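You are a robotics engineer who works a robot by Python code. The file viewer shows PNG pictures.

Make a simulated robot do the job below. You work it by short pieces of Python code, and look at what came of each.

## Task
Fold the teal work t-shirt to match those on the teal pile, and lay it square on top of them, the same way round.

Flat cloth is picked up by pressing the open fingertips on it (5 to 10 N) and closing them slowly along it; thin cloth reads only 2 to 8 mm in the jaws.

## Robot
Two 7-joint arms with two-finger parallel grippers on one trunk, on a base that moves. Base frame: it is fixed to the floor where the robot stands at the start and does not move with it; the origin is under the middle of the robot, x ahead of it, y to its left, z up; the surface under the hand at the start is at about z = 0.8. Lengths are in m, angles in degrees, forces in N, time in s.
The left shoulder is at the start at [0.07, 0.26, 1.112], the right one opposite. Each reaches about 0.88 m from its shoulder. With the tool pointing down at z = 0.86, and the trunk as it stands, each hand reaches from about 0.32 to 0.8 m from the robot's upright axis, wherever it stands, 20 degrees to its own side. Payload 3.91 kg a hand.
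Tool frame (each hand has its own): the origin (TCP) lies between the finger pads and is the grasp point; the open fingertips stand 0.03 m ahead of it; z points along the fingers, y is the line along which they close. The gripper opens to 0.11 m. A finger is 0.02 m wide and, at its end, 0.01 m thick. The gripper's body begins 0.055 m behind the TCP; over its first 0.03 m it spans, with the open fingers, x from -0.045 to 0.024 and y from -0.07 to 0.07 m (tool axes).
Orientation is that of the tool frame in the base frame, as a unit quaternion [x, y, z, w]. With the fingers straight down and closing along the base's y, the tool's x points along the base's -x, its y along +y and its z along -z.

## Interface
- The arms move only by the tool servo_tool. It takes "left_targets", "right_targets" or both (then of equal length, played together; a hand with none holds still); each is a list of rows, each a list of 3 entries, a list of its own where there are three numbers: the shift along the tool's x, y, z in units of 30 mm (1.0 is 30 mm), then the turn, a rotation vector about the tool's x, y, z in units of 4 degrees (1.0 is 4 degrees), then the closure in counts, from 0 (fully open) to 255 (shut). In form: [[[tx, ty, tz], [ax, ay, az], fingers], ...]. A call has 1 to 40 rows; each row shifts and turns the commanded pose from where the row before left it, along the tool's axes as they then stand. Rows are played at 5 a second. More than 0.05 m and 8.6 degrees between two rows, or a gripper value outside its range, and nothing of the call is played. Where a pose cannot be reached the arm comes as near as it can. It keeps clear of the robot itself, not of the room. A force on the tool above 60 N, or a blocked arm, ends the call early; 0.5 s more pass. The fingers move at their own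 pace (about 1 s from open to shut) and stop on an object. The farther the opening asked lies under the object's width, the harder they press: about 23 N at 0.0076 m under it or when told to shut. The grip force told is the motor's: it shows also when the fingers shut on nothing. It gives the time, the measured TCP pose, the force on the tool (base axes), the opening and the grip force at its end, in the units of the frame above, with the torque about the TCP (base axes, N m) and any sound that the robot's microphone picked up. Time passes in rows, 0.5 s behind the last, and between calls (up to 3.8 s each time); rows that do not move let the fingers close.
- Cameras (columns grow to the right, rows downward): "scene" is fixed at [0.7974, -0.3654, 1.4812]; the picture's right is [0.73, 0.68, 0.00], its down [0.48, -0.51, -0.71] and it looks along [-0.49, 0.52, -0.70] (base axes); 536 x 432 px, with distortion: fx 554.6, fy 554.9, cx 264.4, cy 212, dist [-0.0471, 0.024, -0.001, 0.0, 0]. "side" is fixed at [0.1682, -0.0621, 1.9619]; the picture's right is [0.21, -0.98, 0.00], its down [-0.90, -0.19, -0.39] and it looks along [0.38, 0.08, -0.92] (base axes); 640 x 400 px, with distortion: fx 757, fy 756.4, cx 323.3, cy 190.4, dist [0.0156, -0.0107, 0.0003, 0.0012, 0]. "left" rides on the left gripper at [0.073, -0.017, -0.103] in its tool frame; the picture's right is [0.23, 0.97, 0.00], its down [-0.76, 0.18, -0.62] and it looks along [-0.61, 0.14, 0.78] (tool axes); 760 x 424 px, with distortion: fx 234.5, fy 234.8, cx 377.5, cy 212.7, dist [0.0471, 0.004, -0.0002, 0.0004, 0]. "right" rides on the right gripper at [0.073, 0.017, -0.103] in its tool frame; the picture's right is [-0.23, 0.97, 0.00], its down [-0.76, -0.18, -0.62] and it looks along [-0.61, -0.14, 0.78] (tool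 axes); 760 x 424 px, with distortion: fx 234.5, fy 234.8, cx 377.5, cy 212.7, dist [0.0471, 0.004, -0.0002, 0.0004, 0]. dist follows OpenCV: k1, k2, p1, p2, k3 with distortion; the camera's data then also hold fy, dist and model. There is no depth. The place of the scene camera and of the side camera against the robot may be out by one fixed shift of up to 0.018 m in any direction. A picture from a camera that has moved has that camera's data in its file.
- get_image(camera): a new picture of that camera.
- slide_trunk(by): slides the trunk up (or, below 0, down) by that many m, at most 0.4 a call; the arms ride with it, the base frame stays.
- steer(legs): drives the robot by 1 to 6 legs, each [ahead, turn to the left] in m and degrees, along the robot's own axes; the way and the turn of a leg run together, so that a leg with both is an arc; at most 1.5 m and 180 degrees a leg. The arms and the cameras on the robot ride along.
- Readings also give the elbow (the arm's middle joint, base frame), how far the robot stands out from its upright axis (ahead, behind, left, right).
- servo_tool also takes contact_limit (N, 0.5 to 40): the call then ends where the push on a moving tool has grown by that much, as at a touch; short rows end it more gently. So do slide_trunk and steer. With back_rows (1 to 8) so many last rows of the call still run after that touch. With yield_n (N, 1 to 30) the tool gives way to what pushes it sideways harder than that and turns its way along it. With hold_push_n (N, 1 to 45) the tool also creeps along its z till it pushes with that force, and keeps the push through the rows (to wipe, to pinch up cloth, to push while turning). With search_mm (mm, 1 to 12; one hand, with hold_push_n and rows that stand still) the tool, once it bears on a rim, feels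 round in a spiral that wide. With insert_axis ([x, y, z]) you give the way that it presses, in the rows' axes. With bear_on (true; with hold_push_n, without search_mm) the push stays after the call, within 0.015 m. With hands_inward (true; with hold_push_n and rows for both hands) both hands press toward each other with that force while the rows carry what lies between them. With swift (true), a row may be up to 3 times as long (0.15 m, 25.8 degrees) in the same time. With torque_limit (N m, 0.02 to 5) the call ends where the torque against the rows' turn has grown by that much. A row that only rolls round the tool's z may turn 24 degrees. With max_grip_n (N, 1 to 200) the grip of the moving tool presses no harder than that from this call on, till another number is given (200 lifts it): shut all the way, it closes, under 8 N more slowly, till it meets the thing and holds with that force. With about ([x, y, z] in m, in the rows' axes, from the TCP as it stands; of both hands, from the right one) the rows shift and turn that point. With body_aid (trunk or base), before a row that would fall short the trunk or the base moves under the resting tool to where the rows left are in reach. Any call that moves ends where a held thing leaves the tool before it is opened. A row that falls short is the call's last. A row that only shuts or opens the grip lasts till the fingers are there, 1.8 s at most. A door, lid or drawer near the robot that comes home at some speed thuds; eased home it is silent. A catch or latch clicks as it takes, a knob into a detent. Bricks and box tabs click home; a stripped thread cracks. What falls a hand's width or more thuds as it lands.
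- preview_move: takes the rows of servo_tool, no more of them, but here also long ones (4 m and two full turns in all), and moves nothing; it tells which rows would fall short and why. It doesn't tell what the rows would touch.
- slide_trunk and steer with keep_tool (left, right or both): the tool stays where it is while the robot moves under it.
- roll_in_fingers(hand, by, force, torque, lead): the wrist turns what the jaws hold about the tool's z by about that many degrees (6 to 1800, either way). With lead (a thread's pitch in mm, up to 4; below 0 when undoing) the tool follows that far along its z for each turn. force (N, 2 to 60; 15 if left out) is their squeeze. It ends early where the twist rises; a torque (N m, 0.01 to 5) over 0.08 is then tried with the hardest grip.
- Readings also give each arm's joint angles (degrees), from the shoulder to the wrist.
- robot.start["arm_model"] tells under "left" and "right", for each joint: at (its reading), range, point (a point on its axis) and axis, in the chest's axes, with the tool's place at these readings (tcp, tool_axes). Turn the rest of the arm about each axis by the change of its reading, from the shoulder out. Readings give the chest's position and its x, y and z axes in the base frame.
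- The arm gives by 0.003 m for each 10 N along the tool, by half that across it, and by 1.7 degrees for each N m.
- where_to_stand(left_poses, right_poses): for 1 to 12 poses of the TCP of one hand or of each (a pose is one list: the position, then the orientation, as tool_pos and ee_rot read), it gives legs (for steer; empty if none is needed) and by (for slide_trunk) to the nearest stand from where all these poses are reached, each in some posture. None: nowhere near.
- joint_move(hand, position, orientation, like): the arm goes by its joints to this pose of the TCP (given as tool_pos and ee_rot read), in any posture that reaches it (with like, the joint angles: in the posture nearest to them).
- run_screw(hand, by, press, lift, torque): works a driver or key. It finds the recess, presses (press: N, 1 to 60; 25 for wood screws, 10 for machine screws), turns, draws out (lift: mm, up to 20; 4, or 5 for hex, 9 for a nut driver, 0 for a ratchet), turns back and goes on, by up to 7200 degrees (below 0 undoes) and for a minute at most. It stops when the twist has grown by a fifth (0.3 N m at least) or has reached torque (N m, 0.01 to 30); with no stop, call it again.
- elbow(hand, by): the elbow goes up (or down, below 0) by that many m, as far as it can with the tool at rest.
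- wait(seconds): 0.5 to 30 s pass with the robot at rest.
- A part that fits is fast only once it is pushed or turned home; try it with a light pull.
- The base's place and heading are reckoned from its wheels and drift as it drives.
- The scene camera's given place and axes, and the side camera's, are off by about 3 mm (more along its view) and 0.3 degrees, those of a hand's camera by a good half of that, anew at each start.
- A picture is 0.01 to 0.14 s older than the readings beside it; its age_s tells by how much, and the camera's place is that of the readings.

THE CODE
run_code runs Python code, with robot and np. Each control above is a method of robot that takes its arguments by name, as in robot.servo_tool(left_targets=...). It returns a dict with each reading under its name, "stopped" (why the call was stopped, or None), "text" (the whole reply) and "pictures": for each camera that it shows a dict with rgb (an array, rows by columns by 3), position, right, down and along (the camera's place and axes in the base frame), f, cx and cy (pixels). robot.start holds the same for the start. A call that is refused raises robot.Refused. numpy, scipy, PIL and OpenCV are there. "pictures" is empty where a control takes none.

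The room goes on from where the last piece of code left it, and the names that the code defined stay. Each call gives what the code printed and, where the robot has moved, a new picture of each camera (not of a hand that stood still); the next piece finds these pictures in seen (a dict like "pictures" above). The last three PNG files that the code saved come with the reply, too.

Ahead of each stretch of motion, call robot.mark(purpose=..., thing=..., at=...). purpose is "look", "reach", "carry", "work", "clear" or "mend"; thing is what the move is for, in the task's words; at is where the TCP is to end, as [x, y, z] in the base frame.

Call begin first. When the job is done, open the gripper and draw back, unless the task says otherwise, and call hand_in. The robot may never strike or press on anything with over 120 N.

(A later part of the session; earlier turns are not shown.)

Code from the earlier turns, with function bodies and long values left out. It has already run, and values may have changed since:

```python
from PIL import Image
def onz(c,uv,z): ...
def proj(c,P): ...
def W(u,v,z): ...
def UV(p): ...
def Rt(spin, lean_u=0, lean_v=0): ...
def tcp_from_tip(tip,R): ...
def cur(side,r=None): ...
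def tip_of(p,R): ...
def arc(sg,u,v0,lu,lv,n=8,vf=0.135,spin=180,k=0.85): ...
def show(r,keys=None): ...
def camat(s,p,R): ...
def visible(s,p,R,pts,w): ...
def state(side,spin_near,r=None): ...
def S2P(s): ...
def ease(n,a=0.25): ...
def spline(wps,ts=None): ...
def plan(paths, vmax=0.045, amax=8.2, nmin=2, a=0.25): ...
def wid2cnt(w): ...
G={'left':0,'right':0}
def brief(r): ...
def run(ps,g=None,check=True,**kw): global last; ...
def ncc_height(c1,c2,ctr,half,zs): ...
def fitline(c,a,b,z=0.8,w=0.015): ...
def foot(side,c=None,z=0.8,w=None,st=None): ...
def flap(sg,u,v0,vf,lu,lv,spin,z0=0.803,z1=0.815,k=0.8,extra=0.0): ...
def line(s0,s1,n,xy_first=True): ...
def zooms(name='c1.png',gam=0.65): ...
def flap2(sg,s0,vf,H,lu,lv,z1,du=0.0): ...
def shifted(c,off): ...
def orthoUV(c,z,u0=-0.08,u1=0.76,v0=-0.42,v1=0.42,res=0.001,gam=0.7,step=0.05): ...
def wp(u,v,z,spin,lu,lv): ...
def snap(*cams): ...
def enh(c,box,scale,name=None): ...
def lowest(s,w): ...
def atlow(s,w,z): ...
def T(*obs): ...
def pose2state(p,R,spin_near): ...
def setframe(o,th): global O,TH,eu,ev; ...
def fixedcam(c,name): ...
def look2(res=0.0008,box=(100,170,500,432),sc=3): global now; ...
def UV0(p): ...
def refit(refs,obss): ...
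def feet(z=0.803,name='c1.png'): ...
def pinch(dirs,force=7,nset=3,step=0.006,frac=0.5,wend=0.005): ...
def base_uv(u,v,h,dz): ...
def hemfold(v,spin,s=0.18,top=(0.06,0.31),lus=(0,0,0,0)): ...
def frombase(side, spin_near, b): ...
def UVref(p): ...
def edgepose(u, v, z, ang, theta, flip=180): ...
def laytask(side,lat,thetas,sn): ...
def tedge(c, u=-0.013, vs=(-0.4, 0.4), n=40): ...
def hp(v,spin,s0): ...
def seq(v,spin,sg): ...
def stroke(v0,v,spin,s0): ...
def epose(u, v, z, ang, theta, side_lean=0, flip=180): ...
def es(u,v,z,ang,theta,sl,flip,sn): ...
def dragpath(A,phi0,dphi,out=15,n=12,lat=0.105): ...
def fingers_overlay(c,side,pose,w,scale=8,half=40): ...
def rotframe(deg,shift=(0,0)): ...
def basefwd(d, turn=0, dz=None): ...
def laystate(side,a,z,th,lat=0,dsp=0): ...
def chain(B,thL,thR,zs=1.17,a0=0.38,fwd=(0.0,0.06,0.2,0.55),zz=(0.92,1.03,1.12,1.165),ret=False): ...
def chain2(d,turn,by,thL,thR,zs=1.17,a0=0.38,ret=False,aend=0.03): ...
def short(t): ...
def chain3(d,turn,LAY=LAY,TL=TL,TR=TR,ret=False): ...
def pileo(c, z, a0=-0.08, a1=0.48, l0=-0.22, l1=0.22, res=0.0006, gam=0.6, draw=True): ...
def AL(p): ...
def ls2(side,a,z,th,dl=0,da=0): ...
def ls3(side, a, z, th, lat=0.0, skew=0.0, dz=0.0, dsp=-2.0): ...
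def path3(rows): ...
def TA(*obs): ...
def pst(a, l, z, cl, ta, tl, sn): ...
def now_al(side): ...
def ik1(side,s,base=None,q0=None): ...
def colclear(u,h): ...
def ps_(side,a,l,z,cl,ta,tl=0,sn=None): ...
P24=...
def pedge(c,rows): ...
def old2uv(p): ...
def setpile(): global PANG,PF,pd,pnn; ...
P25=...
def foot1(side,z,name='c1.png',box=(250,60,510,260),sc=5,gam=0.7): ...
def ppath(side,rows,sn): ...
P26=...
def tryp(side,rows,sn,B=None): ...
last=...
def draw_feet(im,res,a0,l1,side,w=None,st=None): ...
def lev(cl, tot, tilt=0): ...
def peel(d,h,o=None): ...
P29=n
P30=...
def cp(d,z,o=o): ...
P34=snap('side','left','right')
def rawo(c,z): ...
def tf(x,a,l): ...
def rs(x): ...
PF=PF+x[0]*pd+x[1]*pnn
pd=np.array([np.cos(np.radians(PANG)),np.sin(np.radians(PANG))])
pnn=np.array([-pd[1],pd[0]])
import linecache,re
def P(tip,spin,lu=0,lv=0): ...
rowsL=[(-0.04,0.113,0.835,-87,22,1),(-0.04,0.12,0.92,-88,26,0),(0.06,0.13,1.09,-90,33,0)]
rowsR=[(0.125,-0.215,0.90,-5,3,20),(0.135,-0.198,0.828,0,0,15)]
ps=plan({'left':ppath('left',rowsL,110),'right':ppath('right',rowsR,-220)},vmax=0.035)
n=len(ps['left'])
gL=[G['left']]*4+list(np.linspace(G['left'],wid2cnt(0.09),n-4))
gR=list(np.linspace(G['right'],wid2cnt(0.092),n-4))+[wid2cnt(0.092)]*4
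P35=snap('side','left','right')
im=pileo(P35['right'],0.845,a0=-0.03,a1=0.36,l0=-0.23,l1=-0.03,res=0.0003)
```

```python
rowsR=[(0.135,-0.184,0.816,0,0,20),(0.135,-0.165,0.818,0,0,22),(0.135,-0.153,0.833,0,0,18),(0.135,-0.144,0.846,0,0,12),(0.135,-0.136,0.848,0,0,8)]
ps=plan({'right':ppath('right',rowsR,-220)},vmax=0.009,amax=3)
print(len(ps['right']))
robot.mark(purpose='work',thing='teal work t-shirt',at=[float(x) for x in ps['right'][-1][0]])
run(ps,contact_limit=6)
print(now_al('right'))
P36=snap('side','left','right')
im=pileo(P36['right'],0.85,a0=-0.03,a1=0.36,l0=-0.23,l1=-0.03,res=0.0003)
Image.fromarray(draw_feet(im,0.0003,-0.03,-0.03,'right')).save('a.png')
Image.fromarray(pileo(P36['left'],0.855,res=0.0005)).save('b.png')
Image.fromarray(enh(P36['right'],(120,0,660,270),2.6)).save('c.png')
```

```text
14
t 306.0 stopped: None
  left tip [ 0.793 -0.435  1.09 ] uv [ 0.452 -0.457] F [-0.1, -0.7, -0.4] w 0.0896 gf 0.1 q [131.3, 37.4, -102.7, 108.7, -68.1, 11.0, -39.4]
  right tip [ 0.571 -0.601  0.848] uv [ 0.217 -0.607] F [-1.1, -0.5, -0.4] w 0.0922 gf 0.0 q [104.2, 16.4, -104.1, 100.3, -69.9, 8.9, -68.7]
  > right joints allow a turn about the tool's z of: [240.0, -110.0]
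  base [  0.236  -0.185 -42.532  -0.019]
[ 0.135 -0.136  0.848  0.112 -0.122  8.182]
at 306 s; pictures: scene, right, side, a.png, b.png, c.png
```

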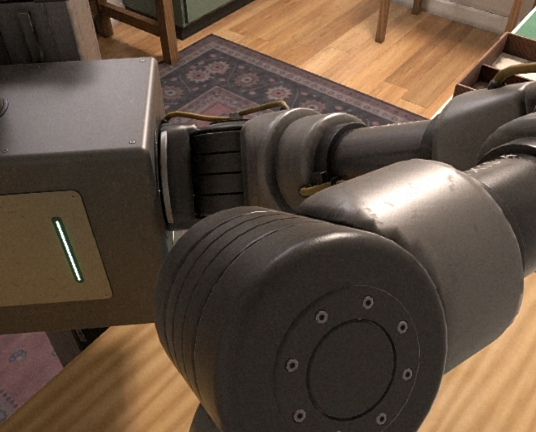

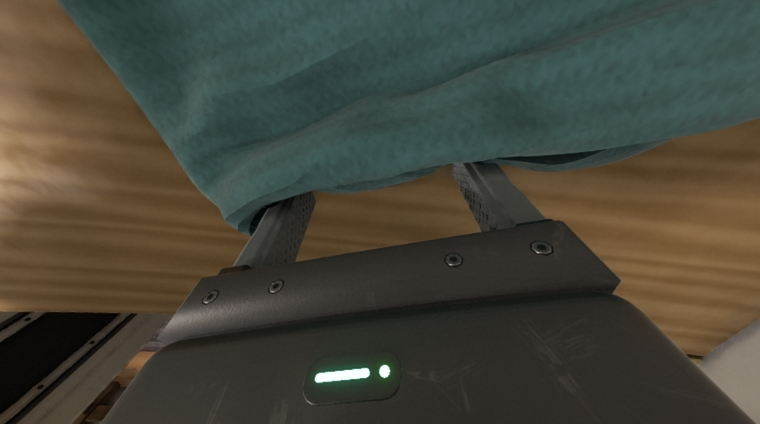

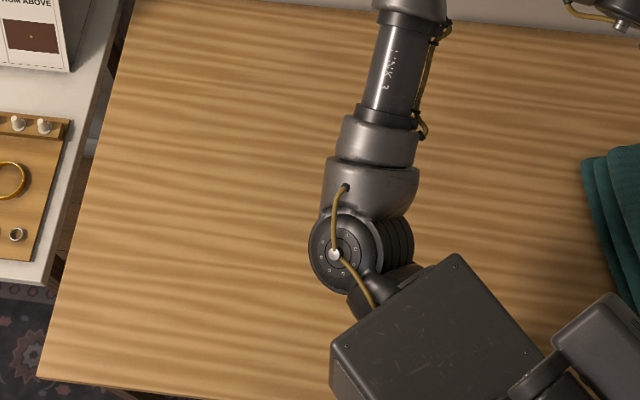

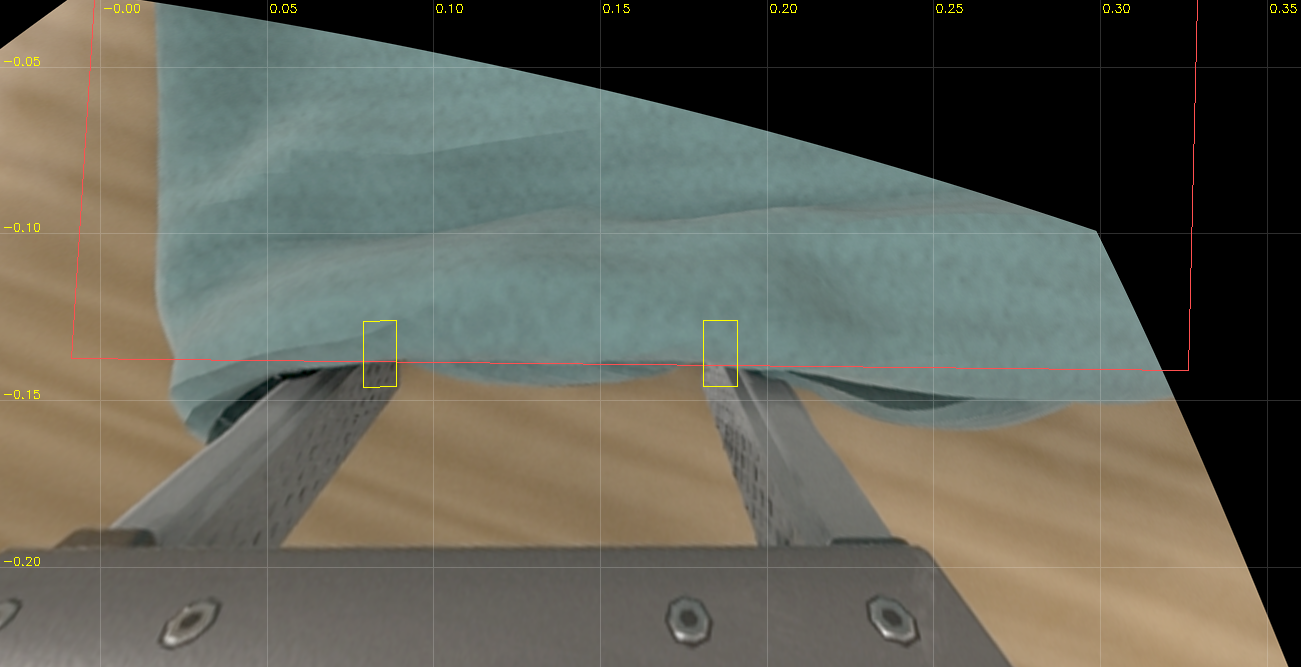

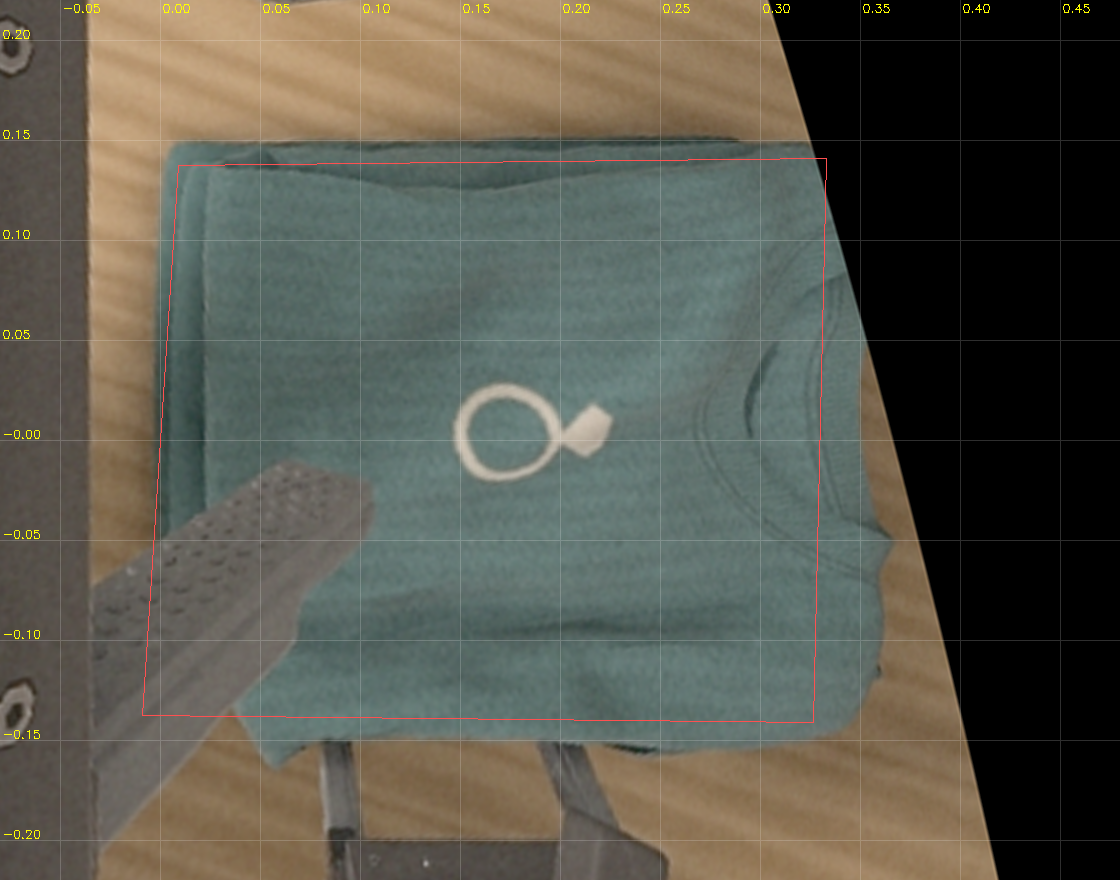

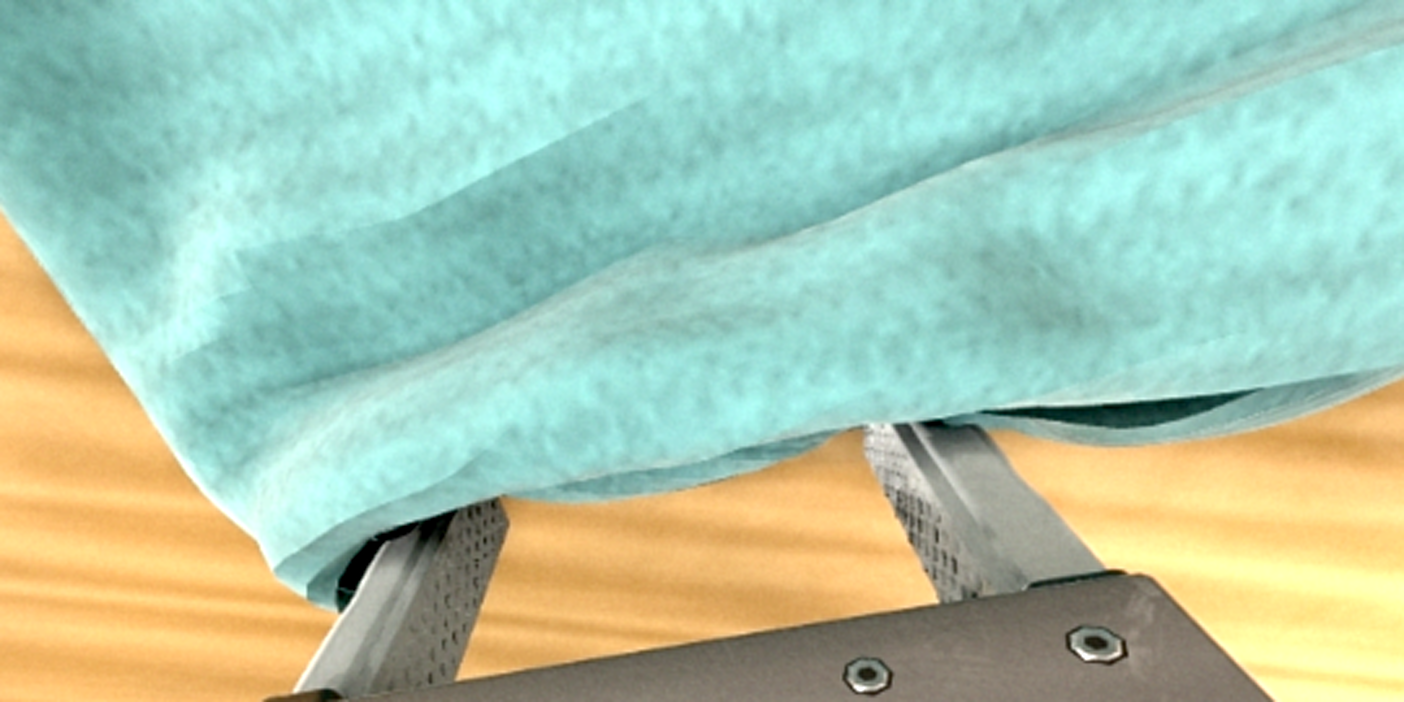

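```python
rowsR=[(0.135,-0.16,0.85,0,0,10),(0.135,-0.195,0.865,0,0,14),(0.14,-0.215,0.93,0,0,22)]
ps=plan({'right':ppath('right',rowsR,-220)},vmax=0.02,amax=4,a=0.4)
print(len(ps['right']))
robot.mark(purpose='clear',thing='teal work t-shirt',at=[float(x) for x in ps['right'][-1][0]])
run(ps)
print(now_al('right'))
P37=snap('side','left','right')
im=pileo(P37['right'],0.85,a0=-0.03,a1=0.38,l0=-0.23,l1=-0.0,res=0.0003)
Image.fromarray(im).save('a.png')
Image.fromarray(pileo(P37['left'],0.855,res=0.0005)).save('b.png')
Image.fromarray(enh(P37['right'],(170,0,630,220),3)).save('c.png')
```

```text
10
t 308.6 stopped: None
  left tip [ 0.793 -0.435  1.09 ] uv [ 0.451 -0.457] F [0.2, -0.4, -0.3] w 0.0896 gf 0.1 q [131.4, 37.4, -102.7, 108.7, -68.1, 11.1, -39.4]
  right tip [ 0.498 -0.635  0.93 ] uv [ 0.143 -0.635] F [-0.6, -0.6, -0.7] w 0.0923 gf 0.3 q [110.8, 39.2, -97.4, 120.2, -65.5, 9.5, -68.2]
  > right joints allow a turn about the tool's z of: [240.0, -100.0]
  base [  0.236  -0.185 -42.532  -0.019]
[ 0.14  -0.216  0.93  -0.099 -0.106 22.076]
at 309 s; pictures: scene, right, side, a.png, b.png, c.png
```

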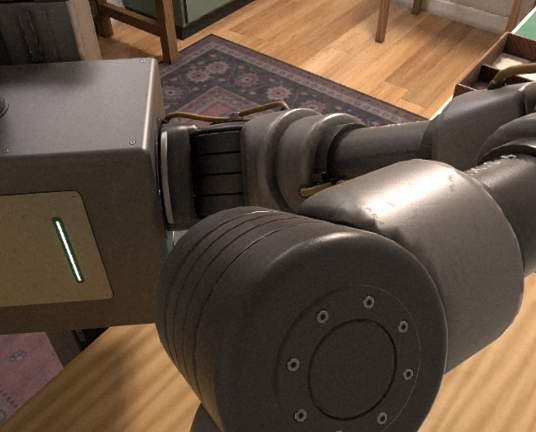

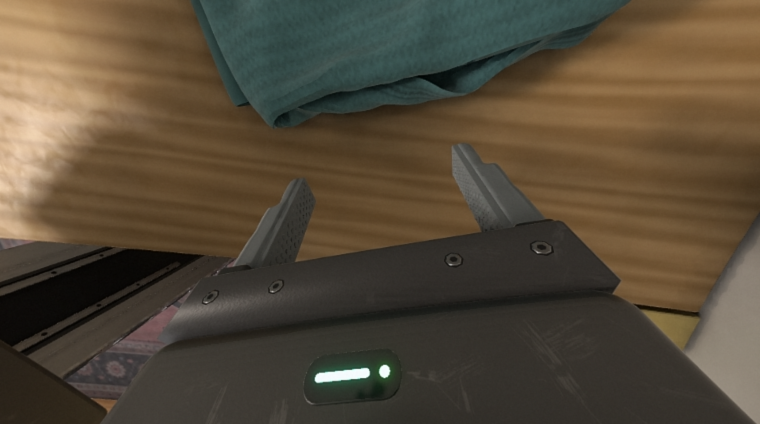

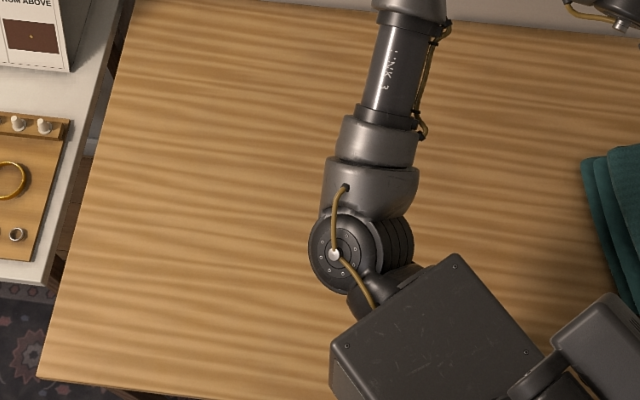

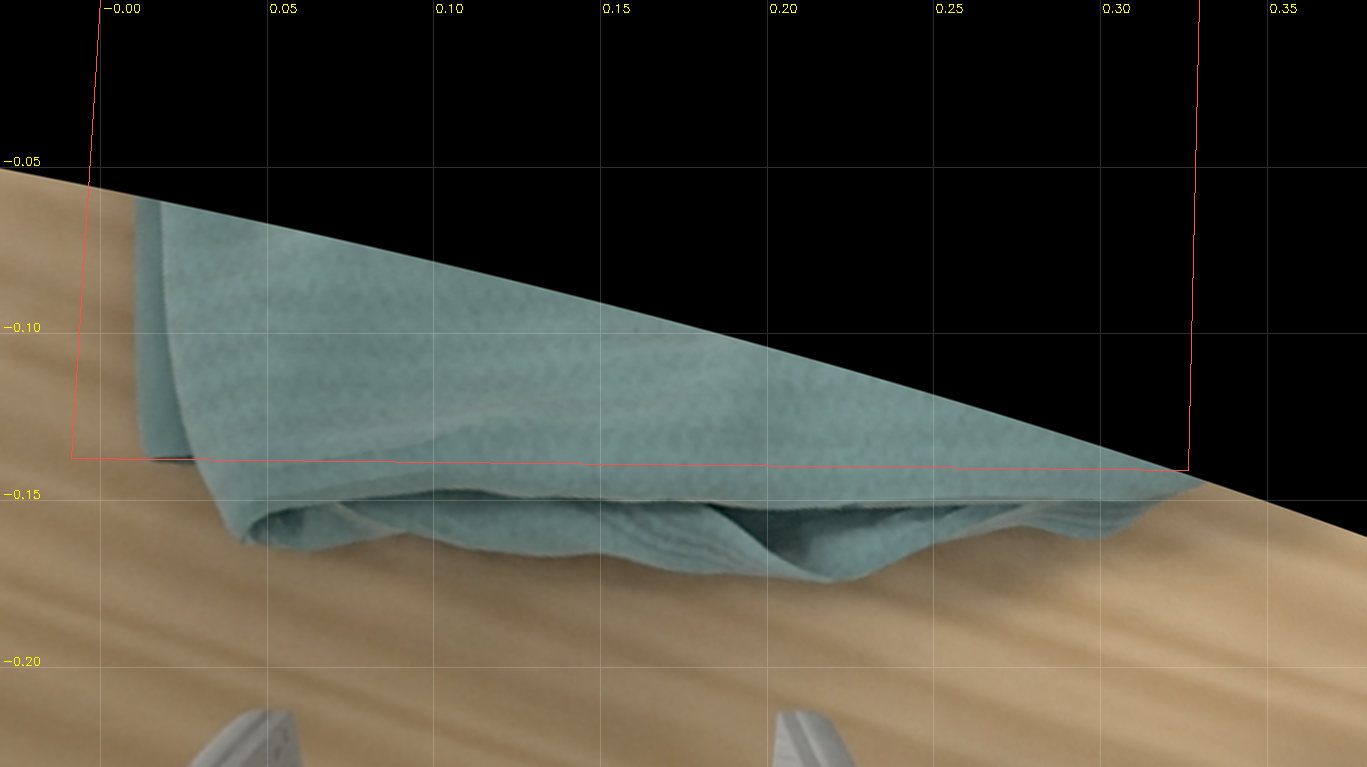

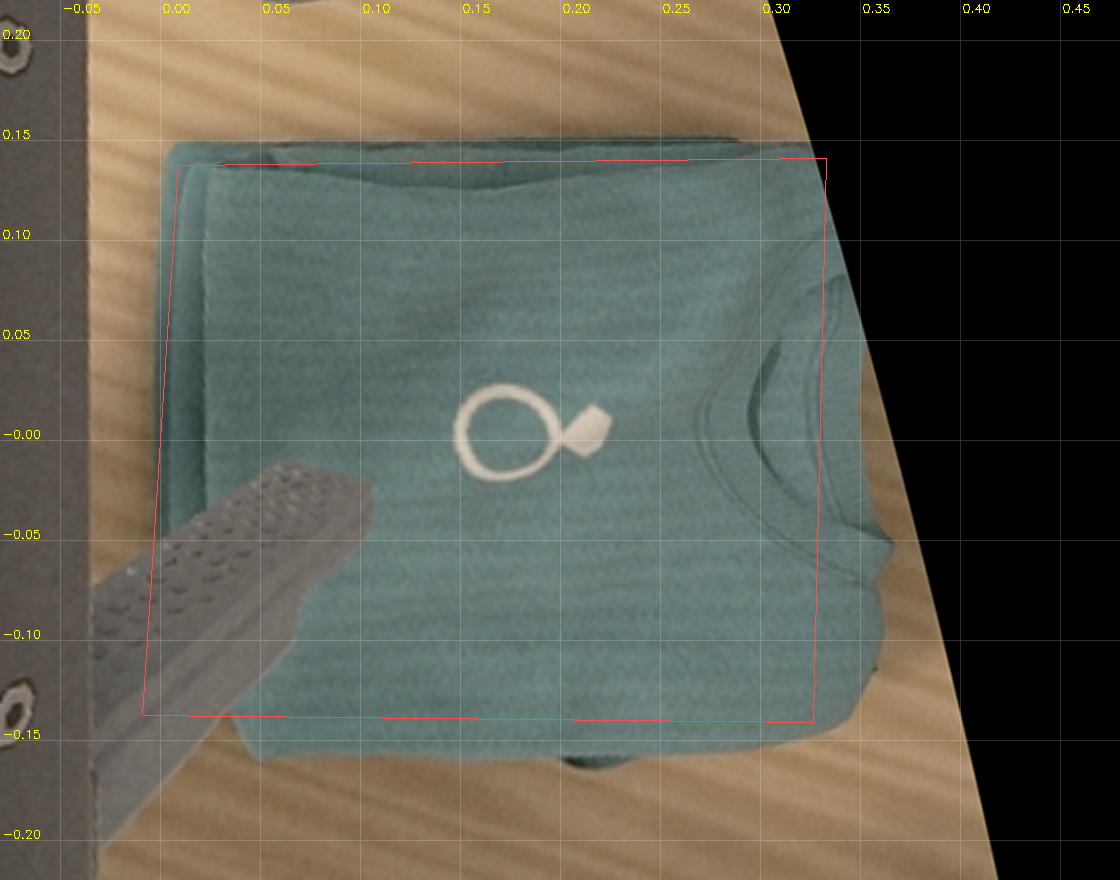

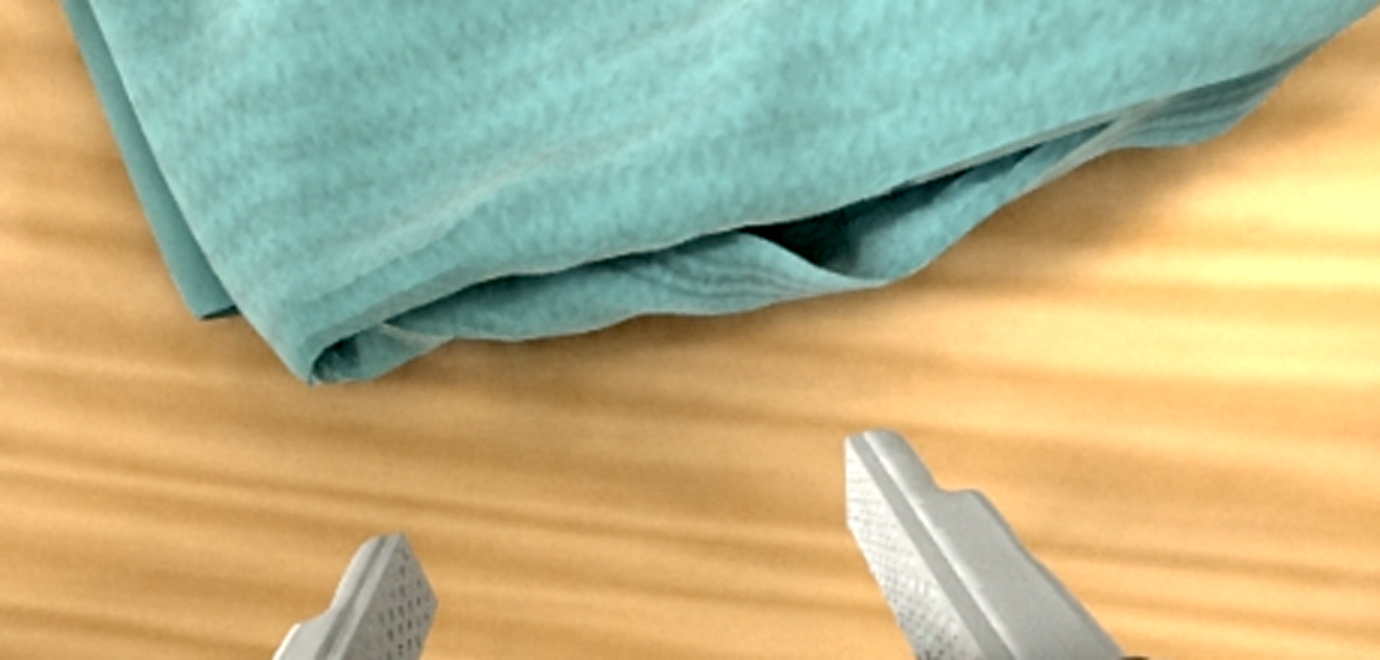

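```python
def gm(c,g=0.65): return (255*(c['rgb']/255.)**g).astype(np.uint8)
Image.fromarray(np.vstack([np.hstack([gm(P24['left']),gm(P24['right'])]),np.hstack([gm(P25['right']),gm(P26['right'])]),np.hstack([gm(P26['left']),gm(P29['left'])]),np.hstack([gm(P29['right']),gm(P30['left'])])])).save('a.png')
```

```text
at 309 s; pictures: a.png
```

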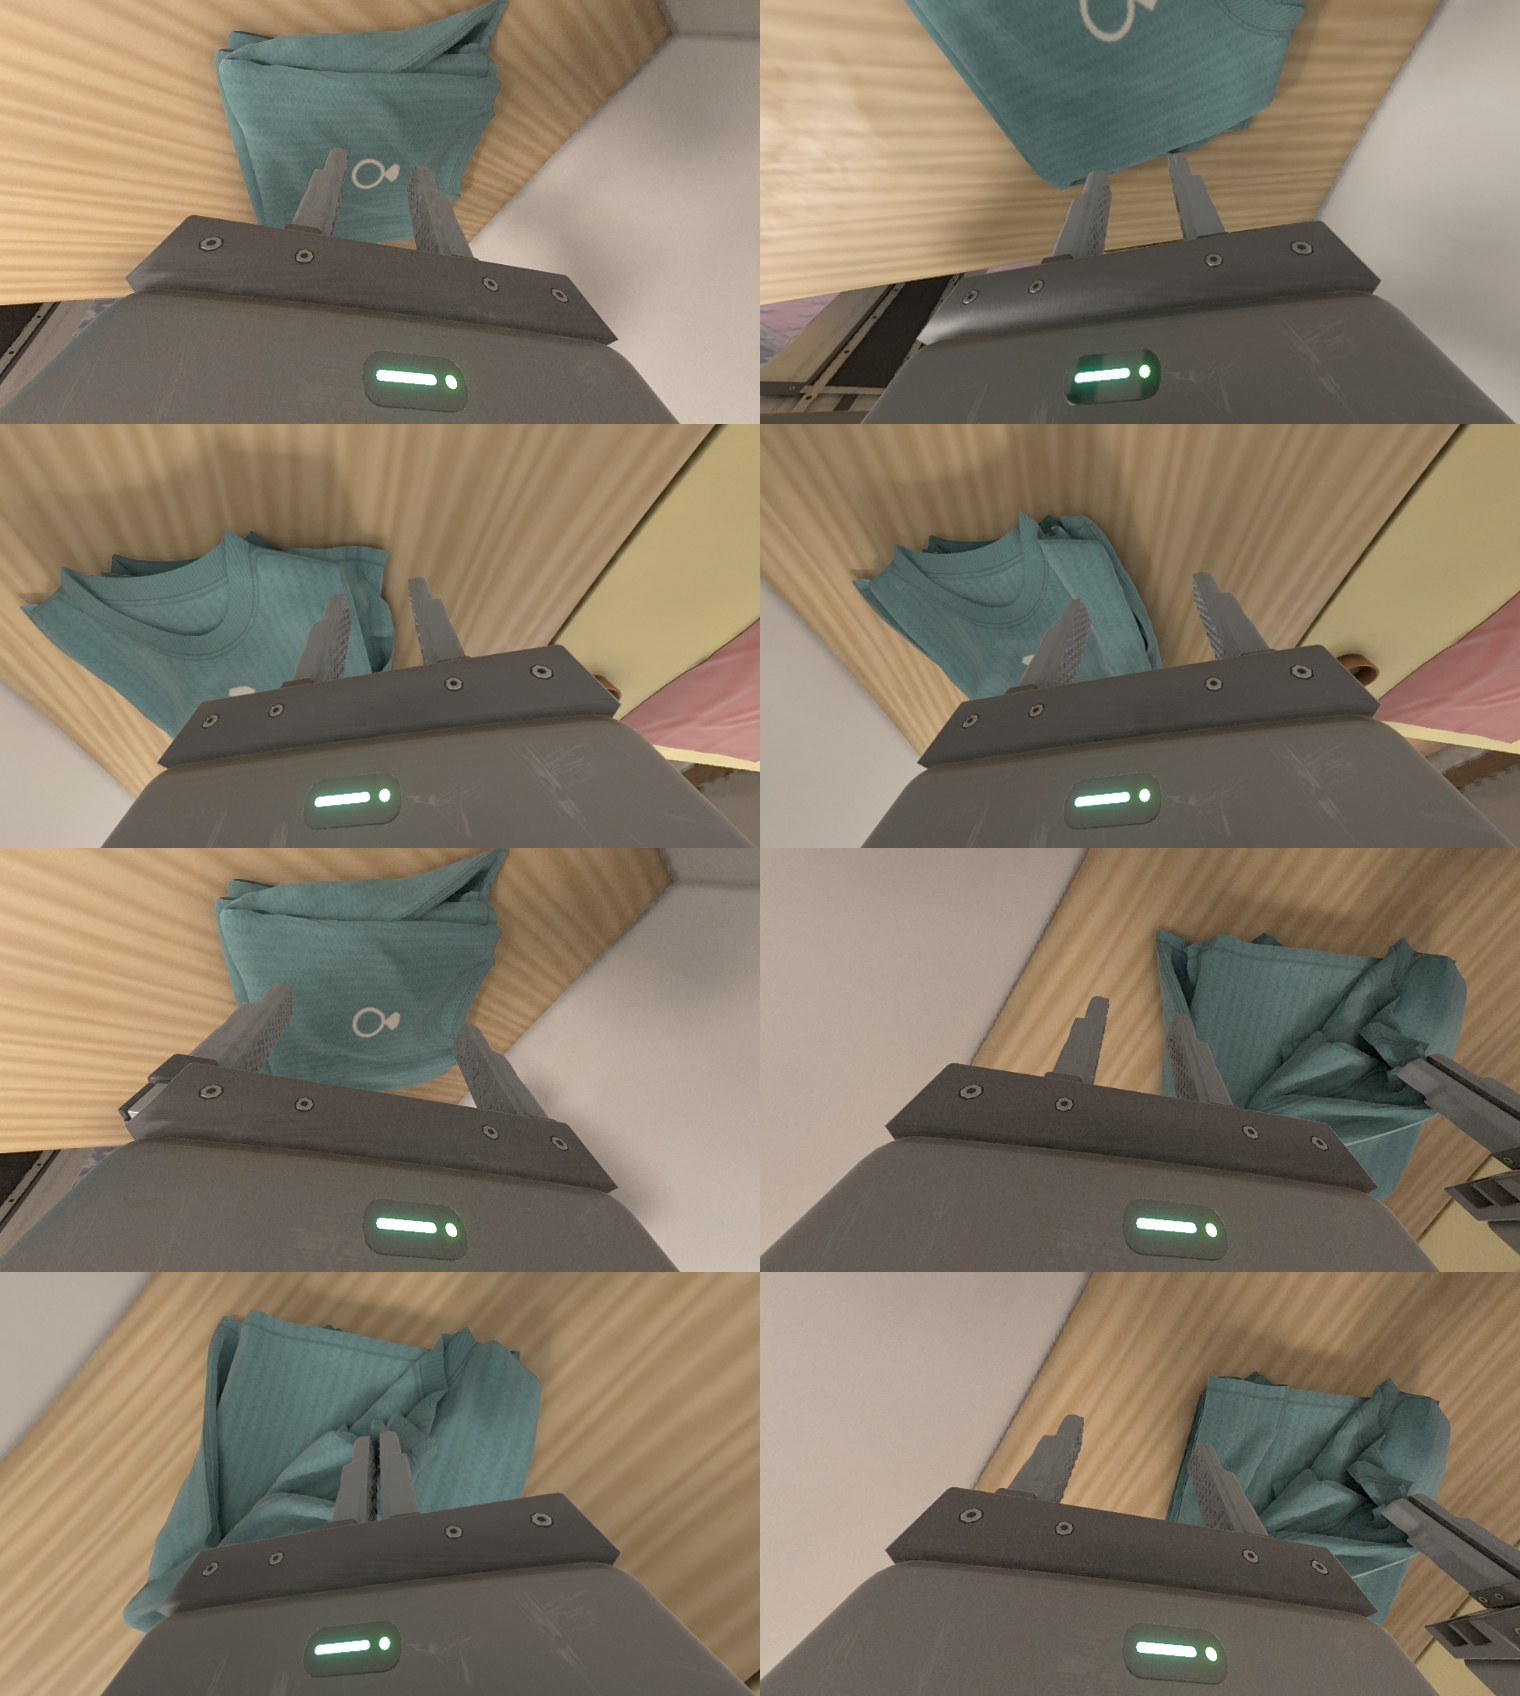

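```python
Image.fromarray(np.hstack([enh(P25['right'],(210,90,420,260),4),enh(P26['right'],(230,80,440,250),4)])).save('a.png')
Image.fromarray(np.vstack([pileo(P37['right'],0.85,a0=-0.03,a1=0.40,l0=-0.21,l1=-0.08,res=0.0003),pileo(P34['right'],0.85,a0=-0.03,a1=0.40,l0=-0.21,l1=-0.08,res=0.0003)])).save('b.png')
Image.fromarray(enh(P37['left'],(330,0,580,250),5)).save('c.png')
```

```text
at 309 s; pictures: a.png, b.png, c.png
```

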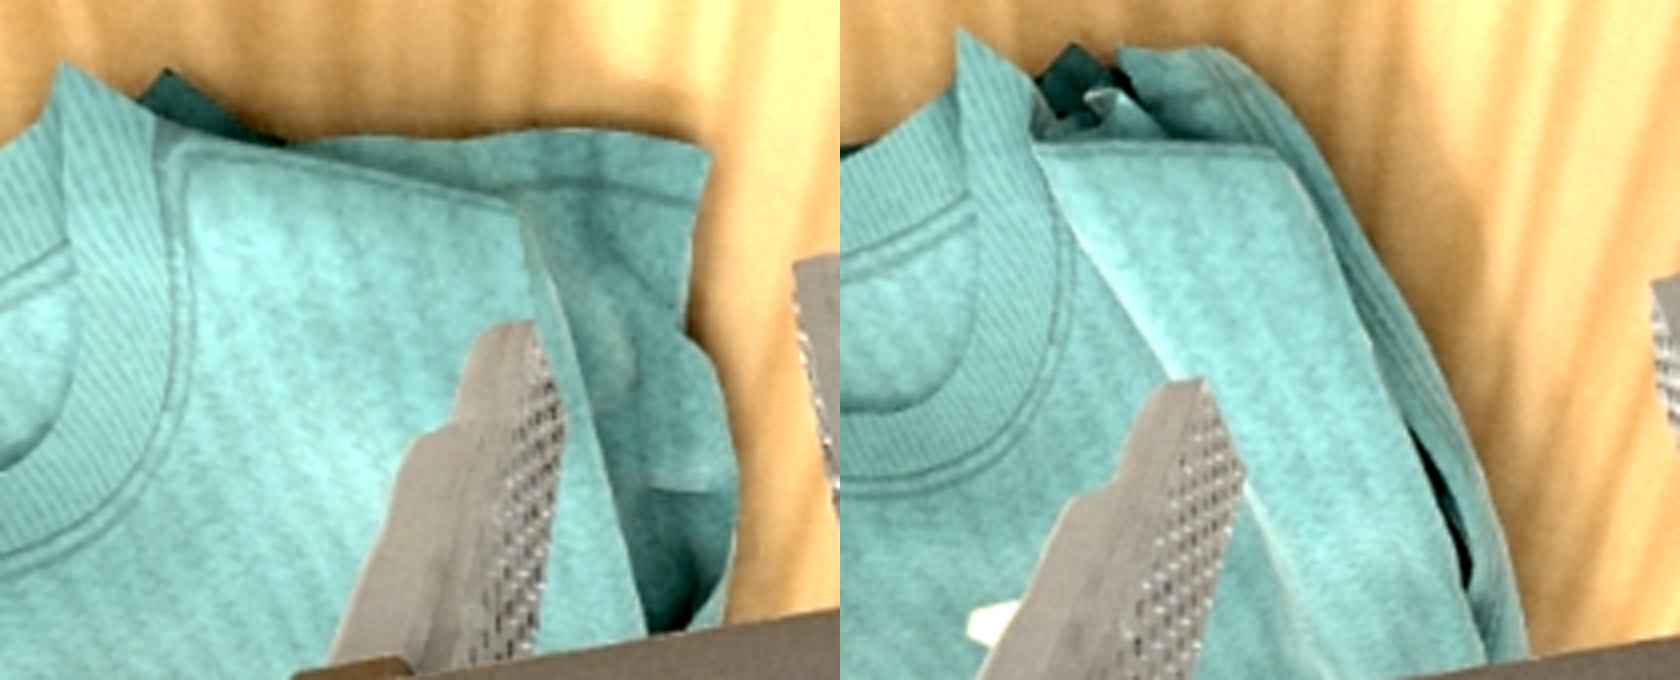

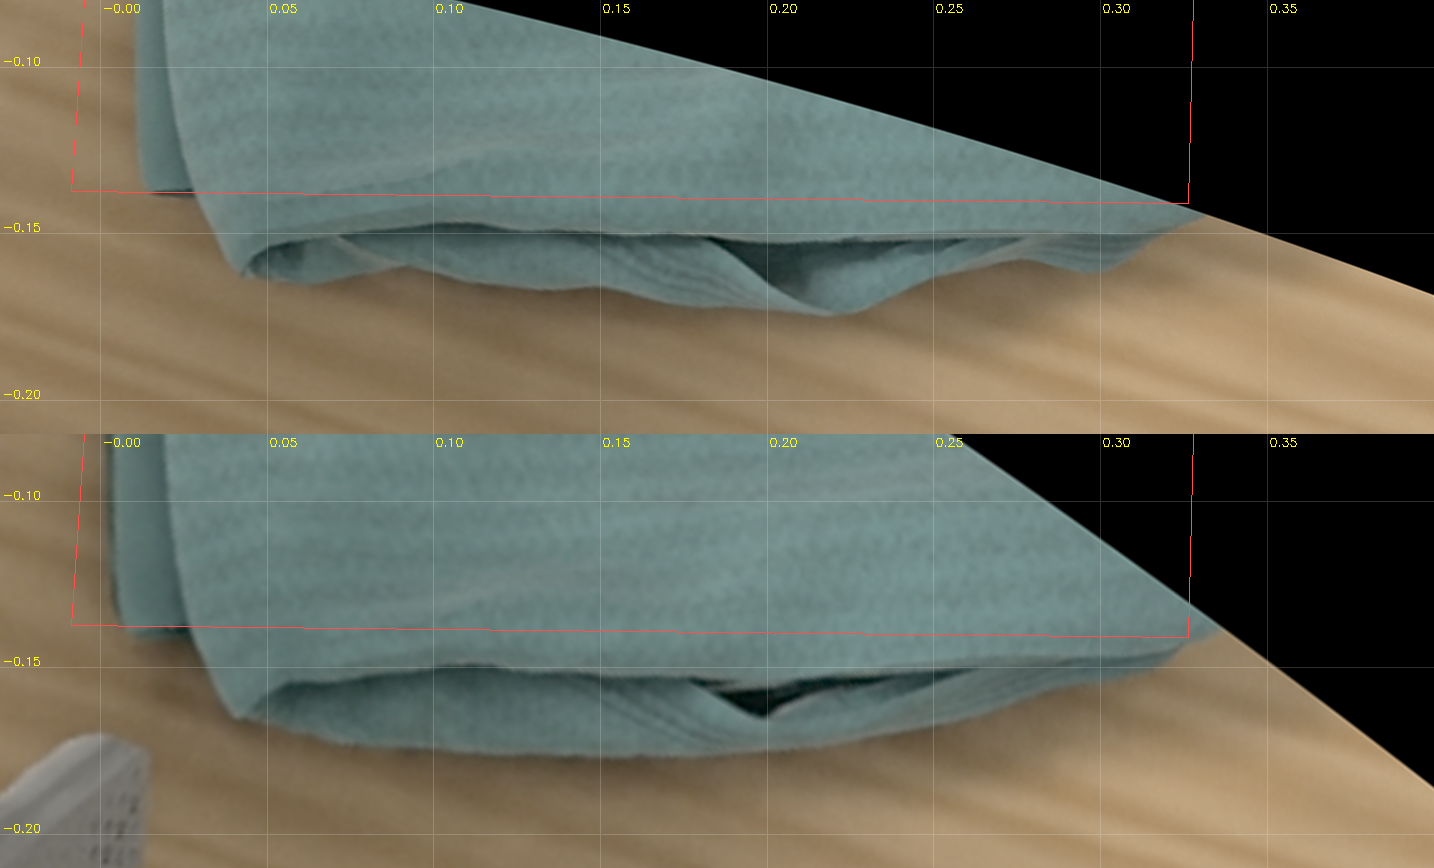

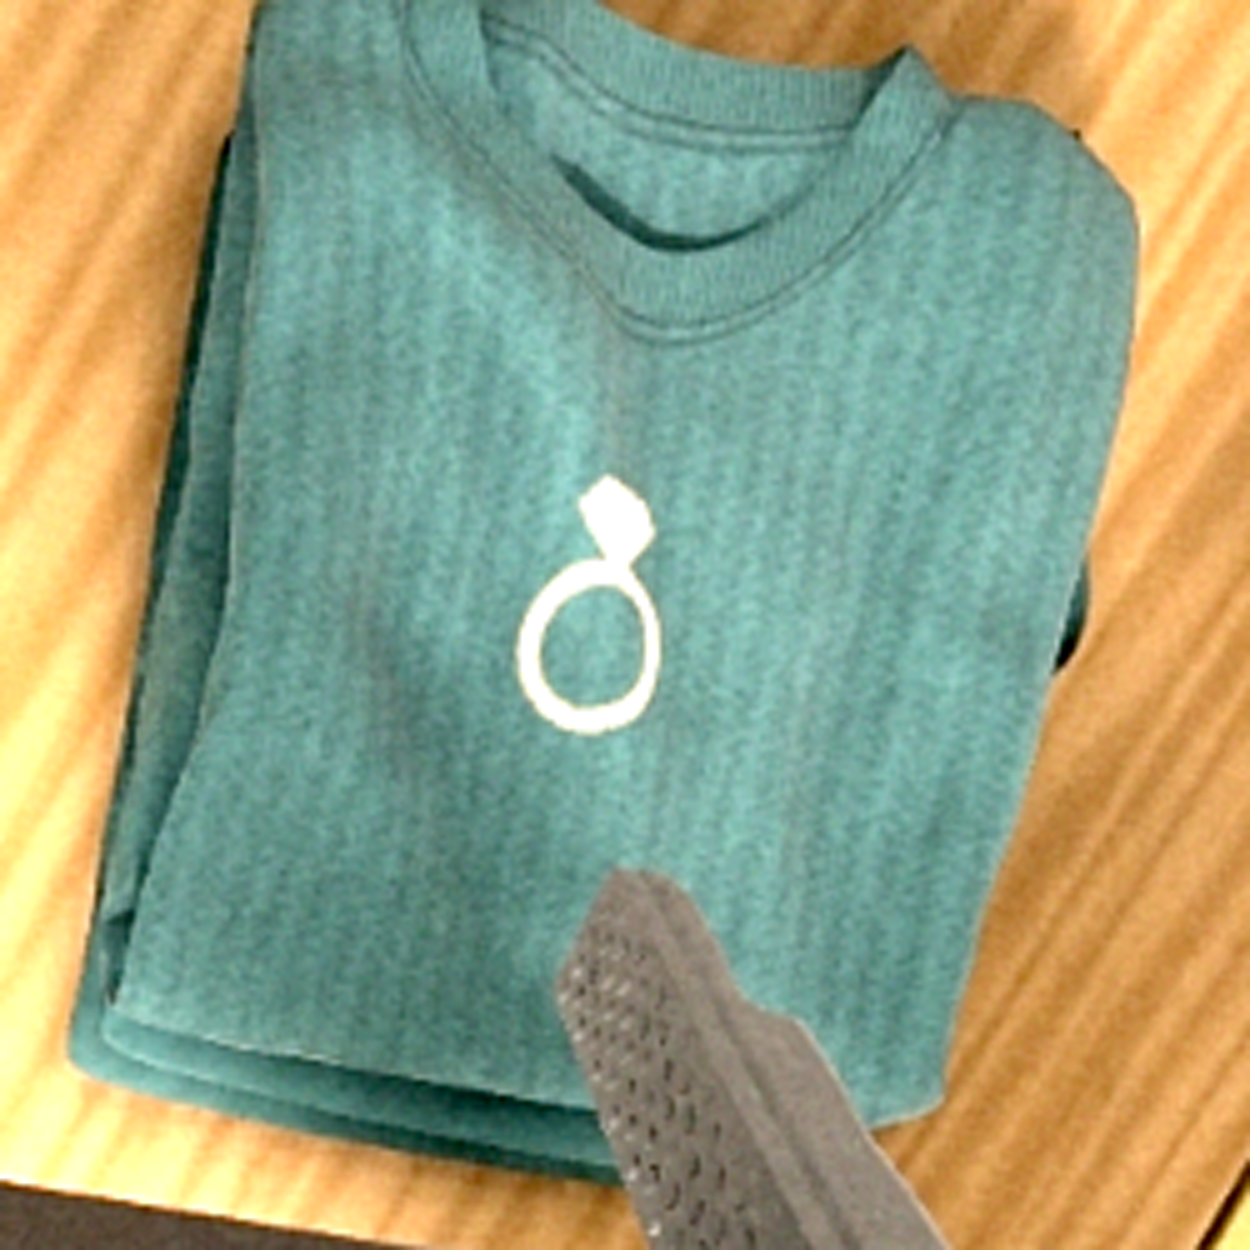

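```python
def bp(c,a,l,z): q=PF+a*pd+l*pnn; return proj(c,W(q[0],q[1],z)[None])[0]
print('seam',TA((P37['left'],bp(P37['left'],0.213,-0.164,0.855)),(P37['right'],bp(P37['right'],0.221,-0.174,0.85))))
for ta in (0,10,20):
    rows=[(0.20,-0.225,0.89,-60,ta,40),(0.226,-0.20,0.857,-90,ta,50),(0.226,-0.166,0.828,-90,ta,50),(0.226,-0.14,0.853,-90,ta,57),(0.226,-0.10,0.856,-90,ta,60)]
    print(ta,tryp('right',rows,-220), tryp('right',rows[:2],-220), pst(*rows[2],-220)[3:], state('right',-220)[3:])
print('cup',AL(UV(onz(P37['left'],(630,237),0.80))),AL(UV(onz(P37['left'],(630,237),0.85))))
```

```text
seam (array([ 0.22 , -0.174,  0.843]), np.float64(2.8))
0 OK OK [-244.793   47.157   19.041] [-162.028   21.053    6.799]
10 OK OK [-251.556   49.567   10.002] [-162.028   21.053    6.799]
20 OK OK [-259.416   51.252   -0.186] [-162.028   21.053    6.799]
cup [ 0.058 -0.457] [ 0.057 -0.388]
at 309 s; pictures: scene, side
```

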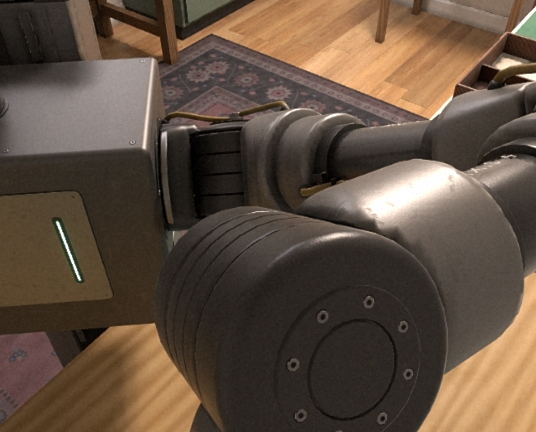

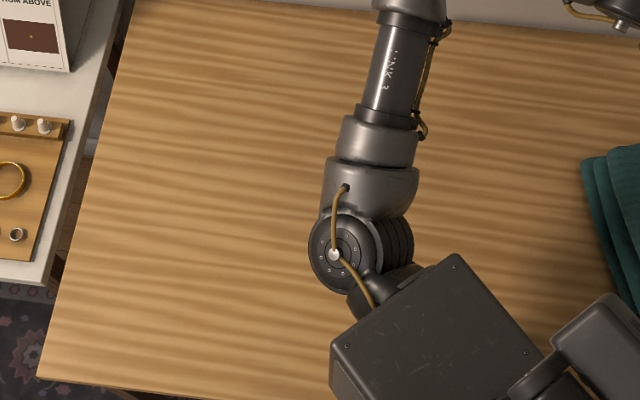

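```python
rowsR=[(0.195,-0.222,0.895,-55,7,41),(0.220,-0.196,0.853,-90,10,50)]
ps=plan({'right':ppath('right',rowsR,-220)},vmax=0.03,amax=8.2)
n=len(ps['right']); print(n)
robot.mark(purpose='reach',thing='teal work t-shirt (near hem flap)',at=[float(x) for x in S2P(pst(0.224,-0.166,0.828,-90,10,50,-220))[0]])
gR=list(np.linspace(G['right'],wid2cnt(0.024),n-4))+[wid2cnt(0.024)]*4
run(ps,{'right':gR})
print(now_al('right')); e=np.array(last['right_elbow']); print('elbow',UV(e),e[2])
P38=snap('left','right')
Image.fromarray(enh(P38['right'],(200,0,600,300),3.4)).save('a.png')
Image.fromarray(enh(P38['left'],(460,20,700,240),5)).save('b.png')
```

```text
20
t 313.0 stopped: None
  left tip [ 0.793 -0.435  1.09 ] uv [ 0.451 -0.457] F [0.1, -0.5, -0.3] w 0.0896 gf 0.0 q [131.3, 37.4, -102.7, 108.7, -68.1, 11.0, -39.4]
  right tip [ 0.546 -0.701  0.853] uv [ 0.185 -0.705] F [-1.1, -0.6, -0.5] w 0.0242 gf 0.1 q [83.9, 54.2, -93.1, 114.0, -33.6, -7.3, -7.9]
  > right joints allow a turn about the tool's z of: [180.0, -170.0]
  base [  0.236  -0.185 -42.532  -0.019]
[  0.22   -0.195   0.853 -89.608   9.534  49.769]
elbow [-0.27  -0.773] 1.065
at 313 s; pictures: scene, right, side, a.png, b.png
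```

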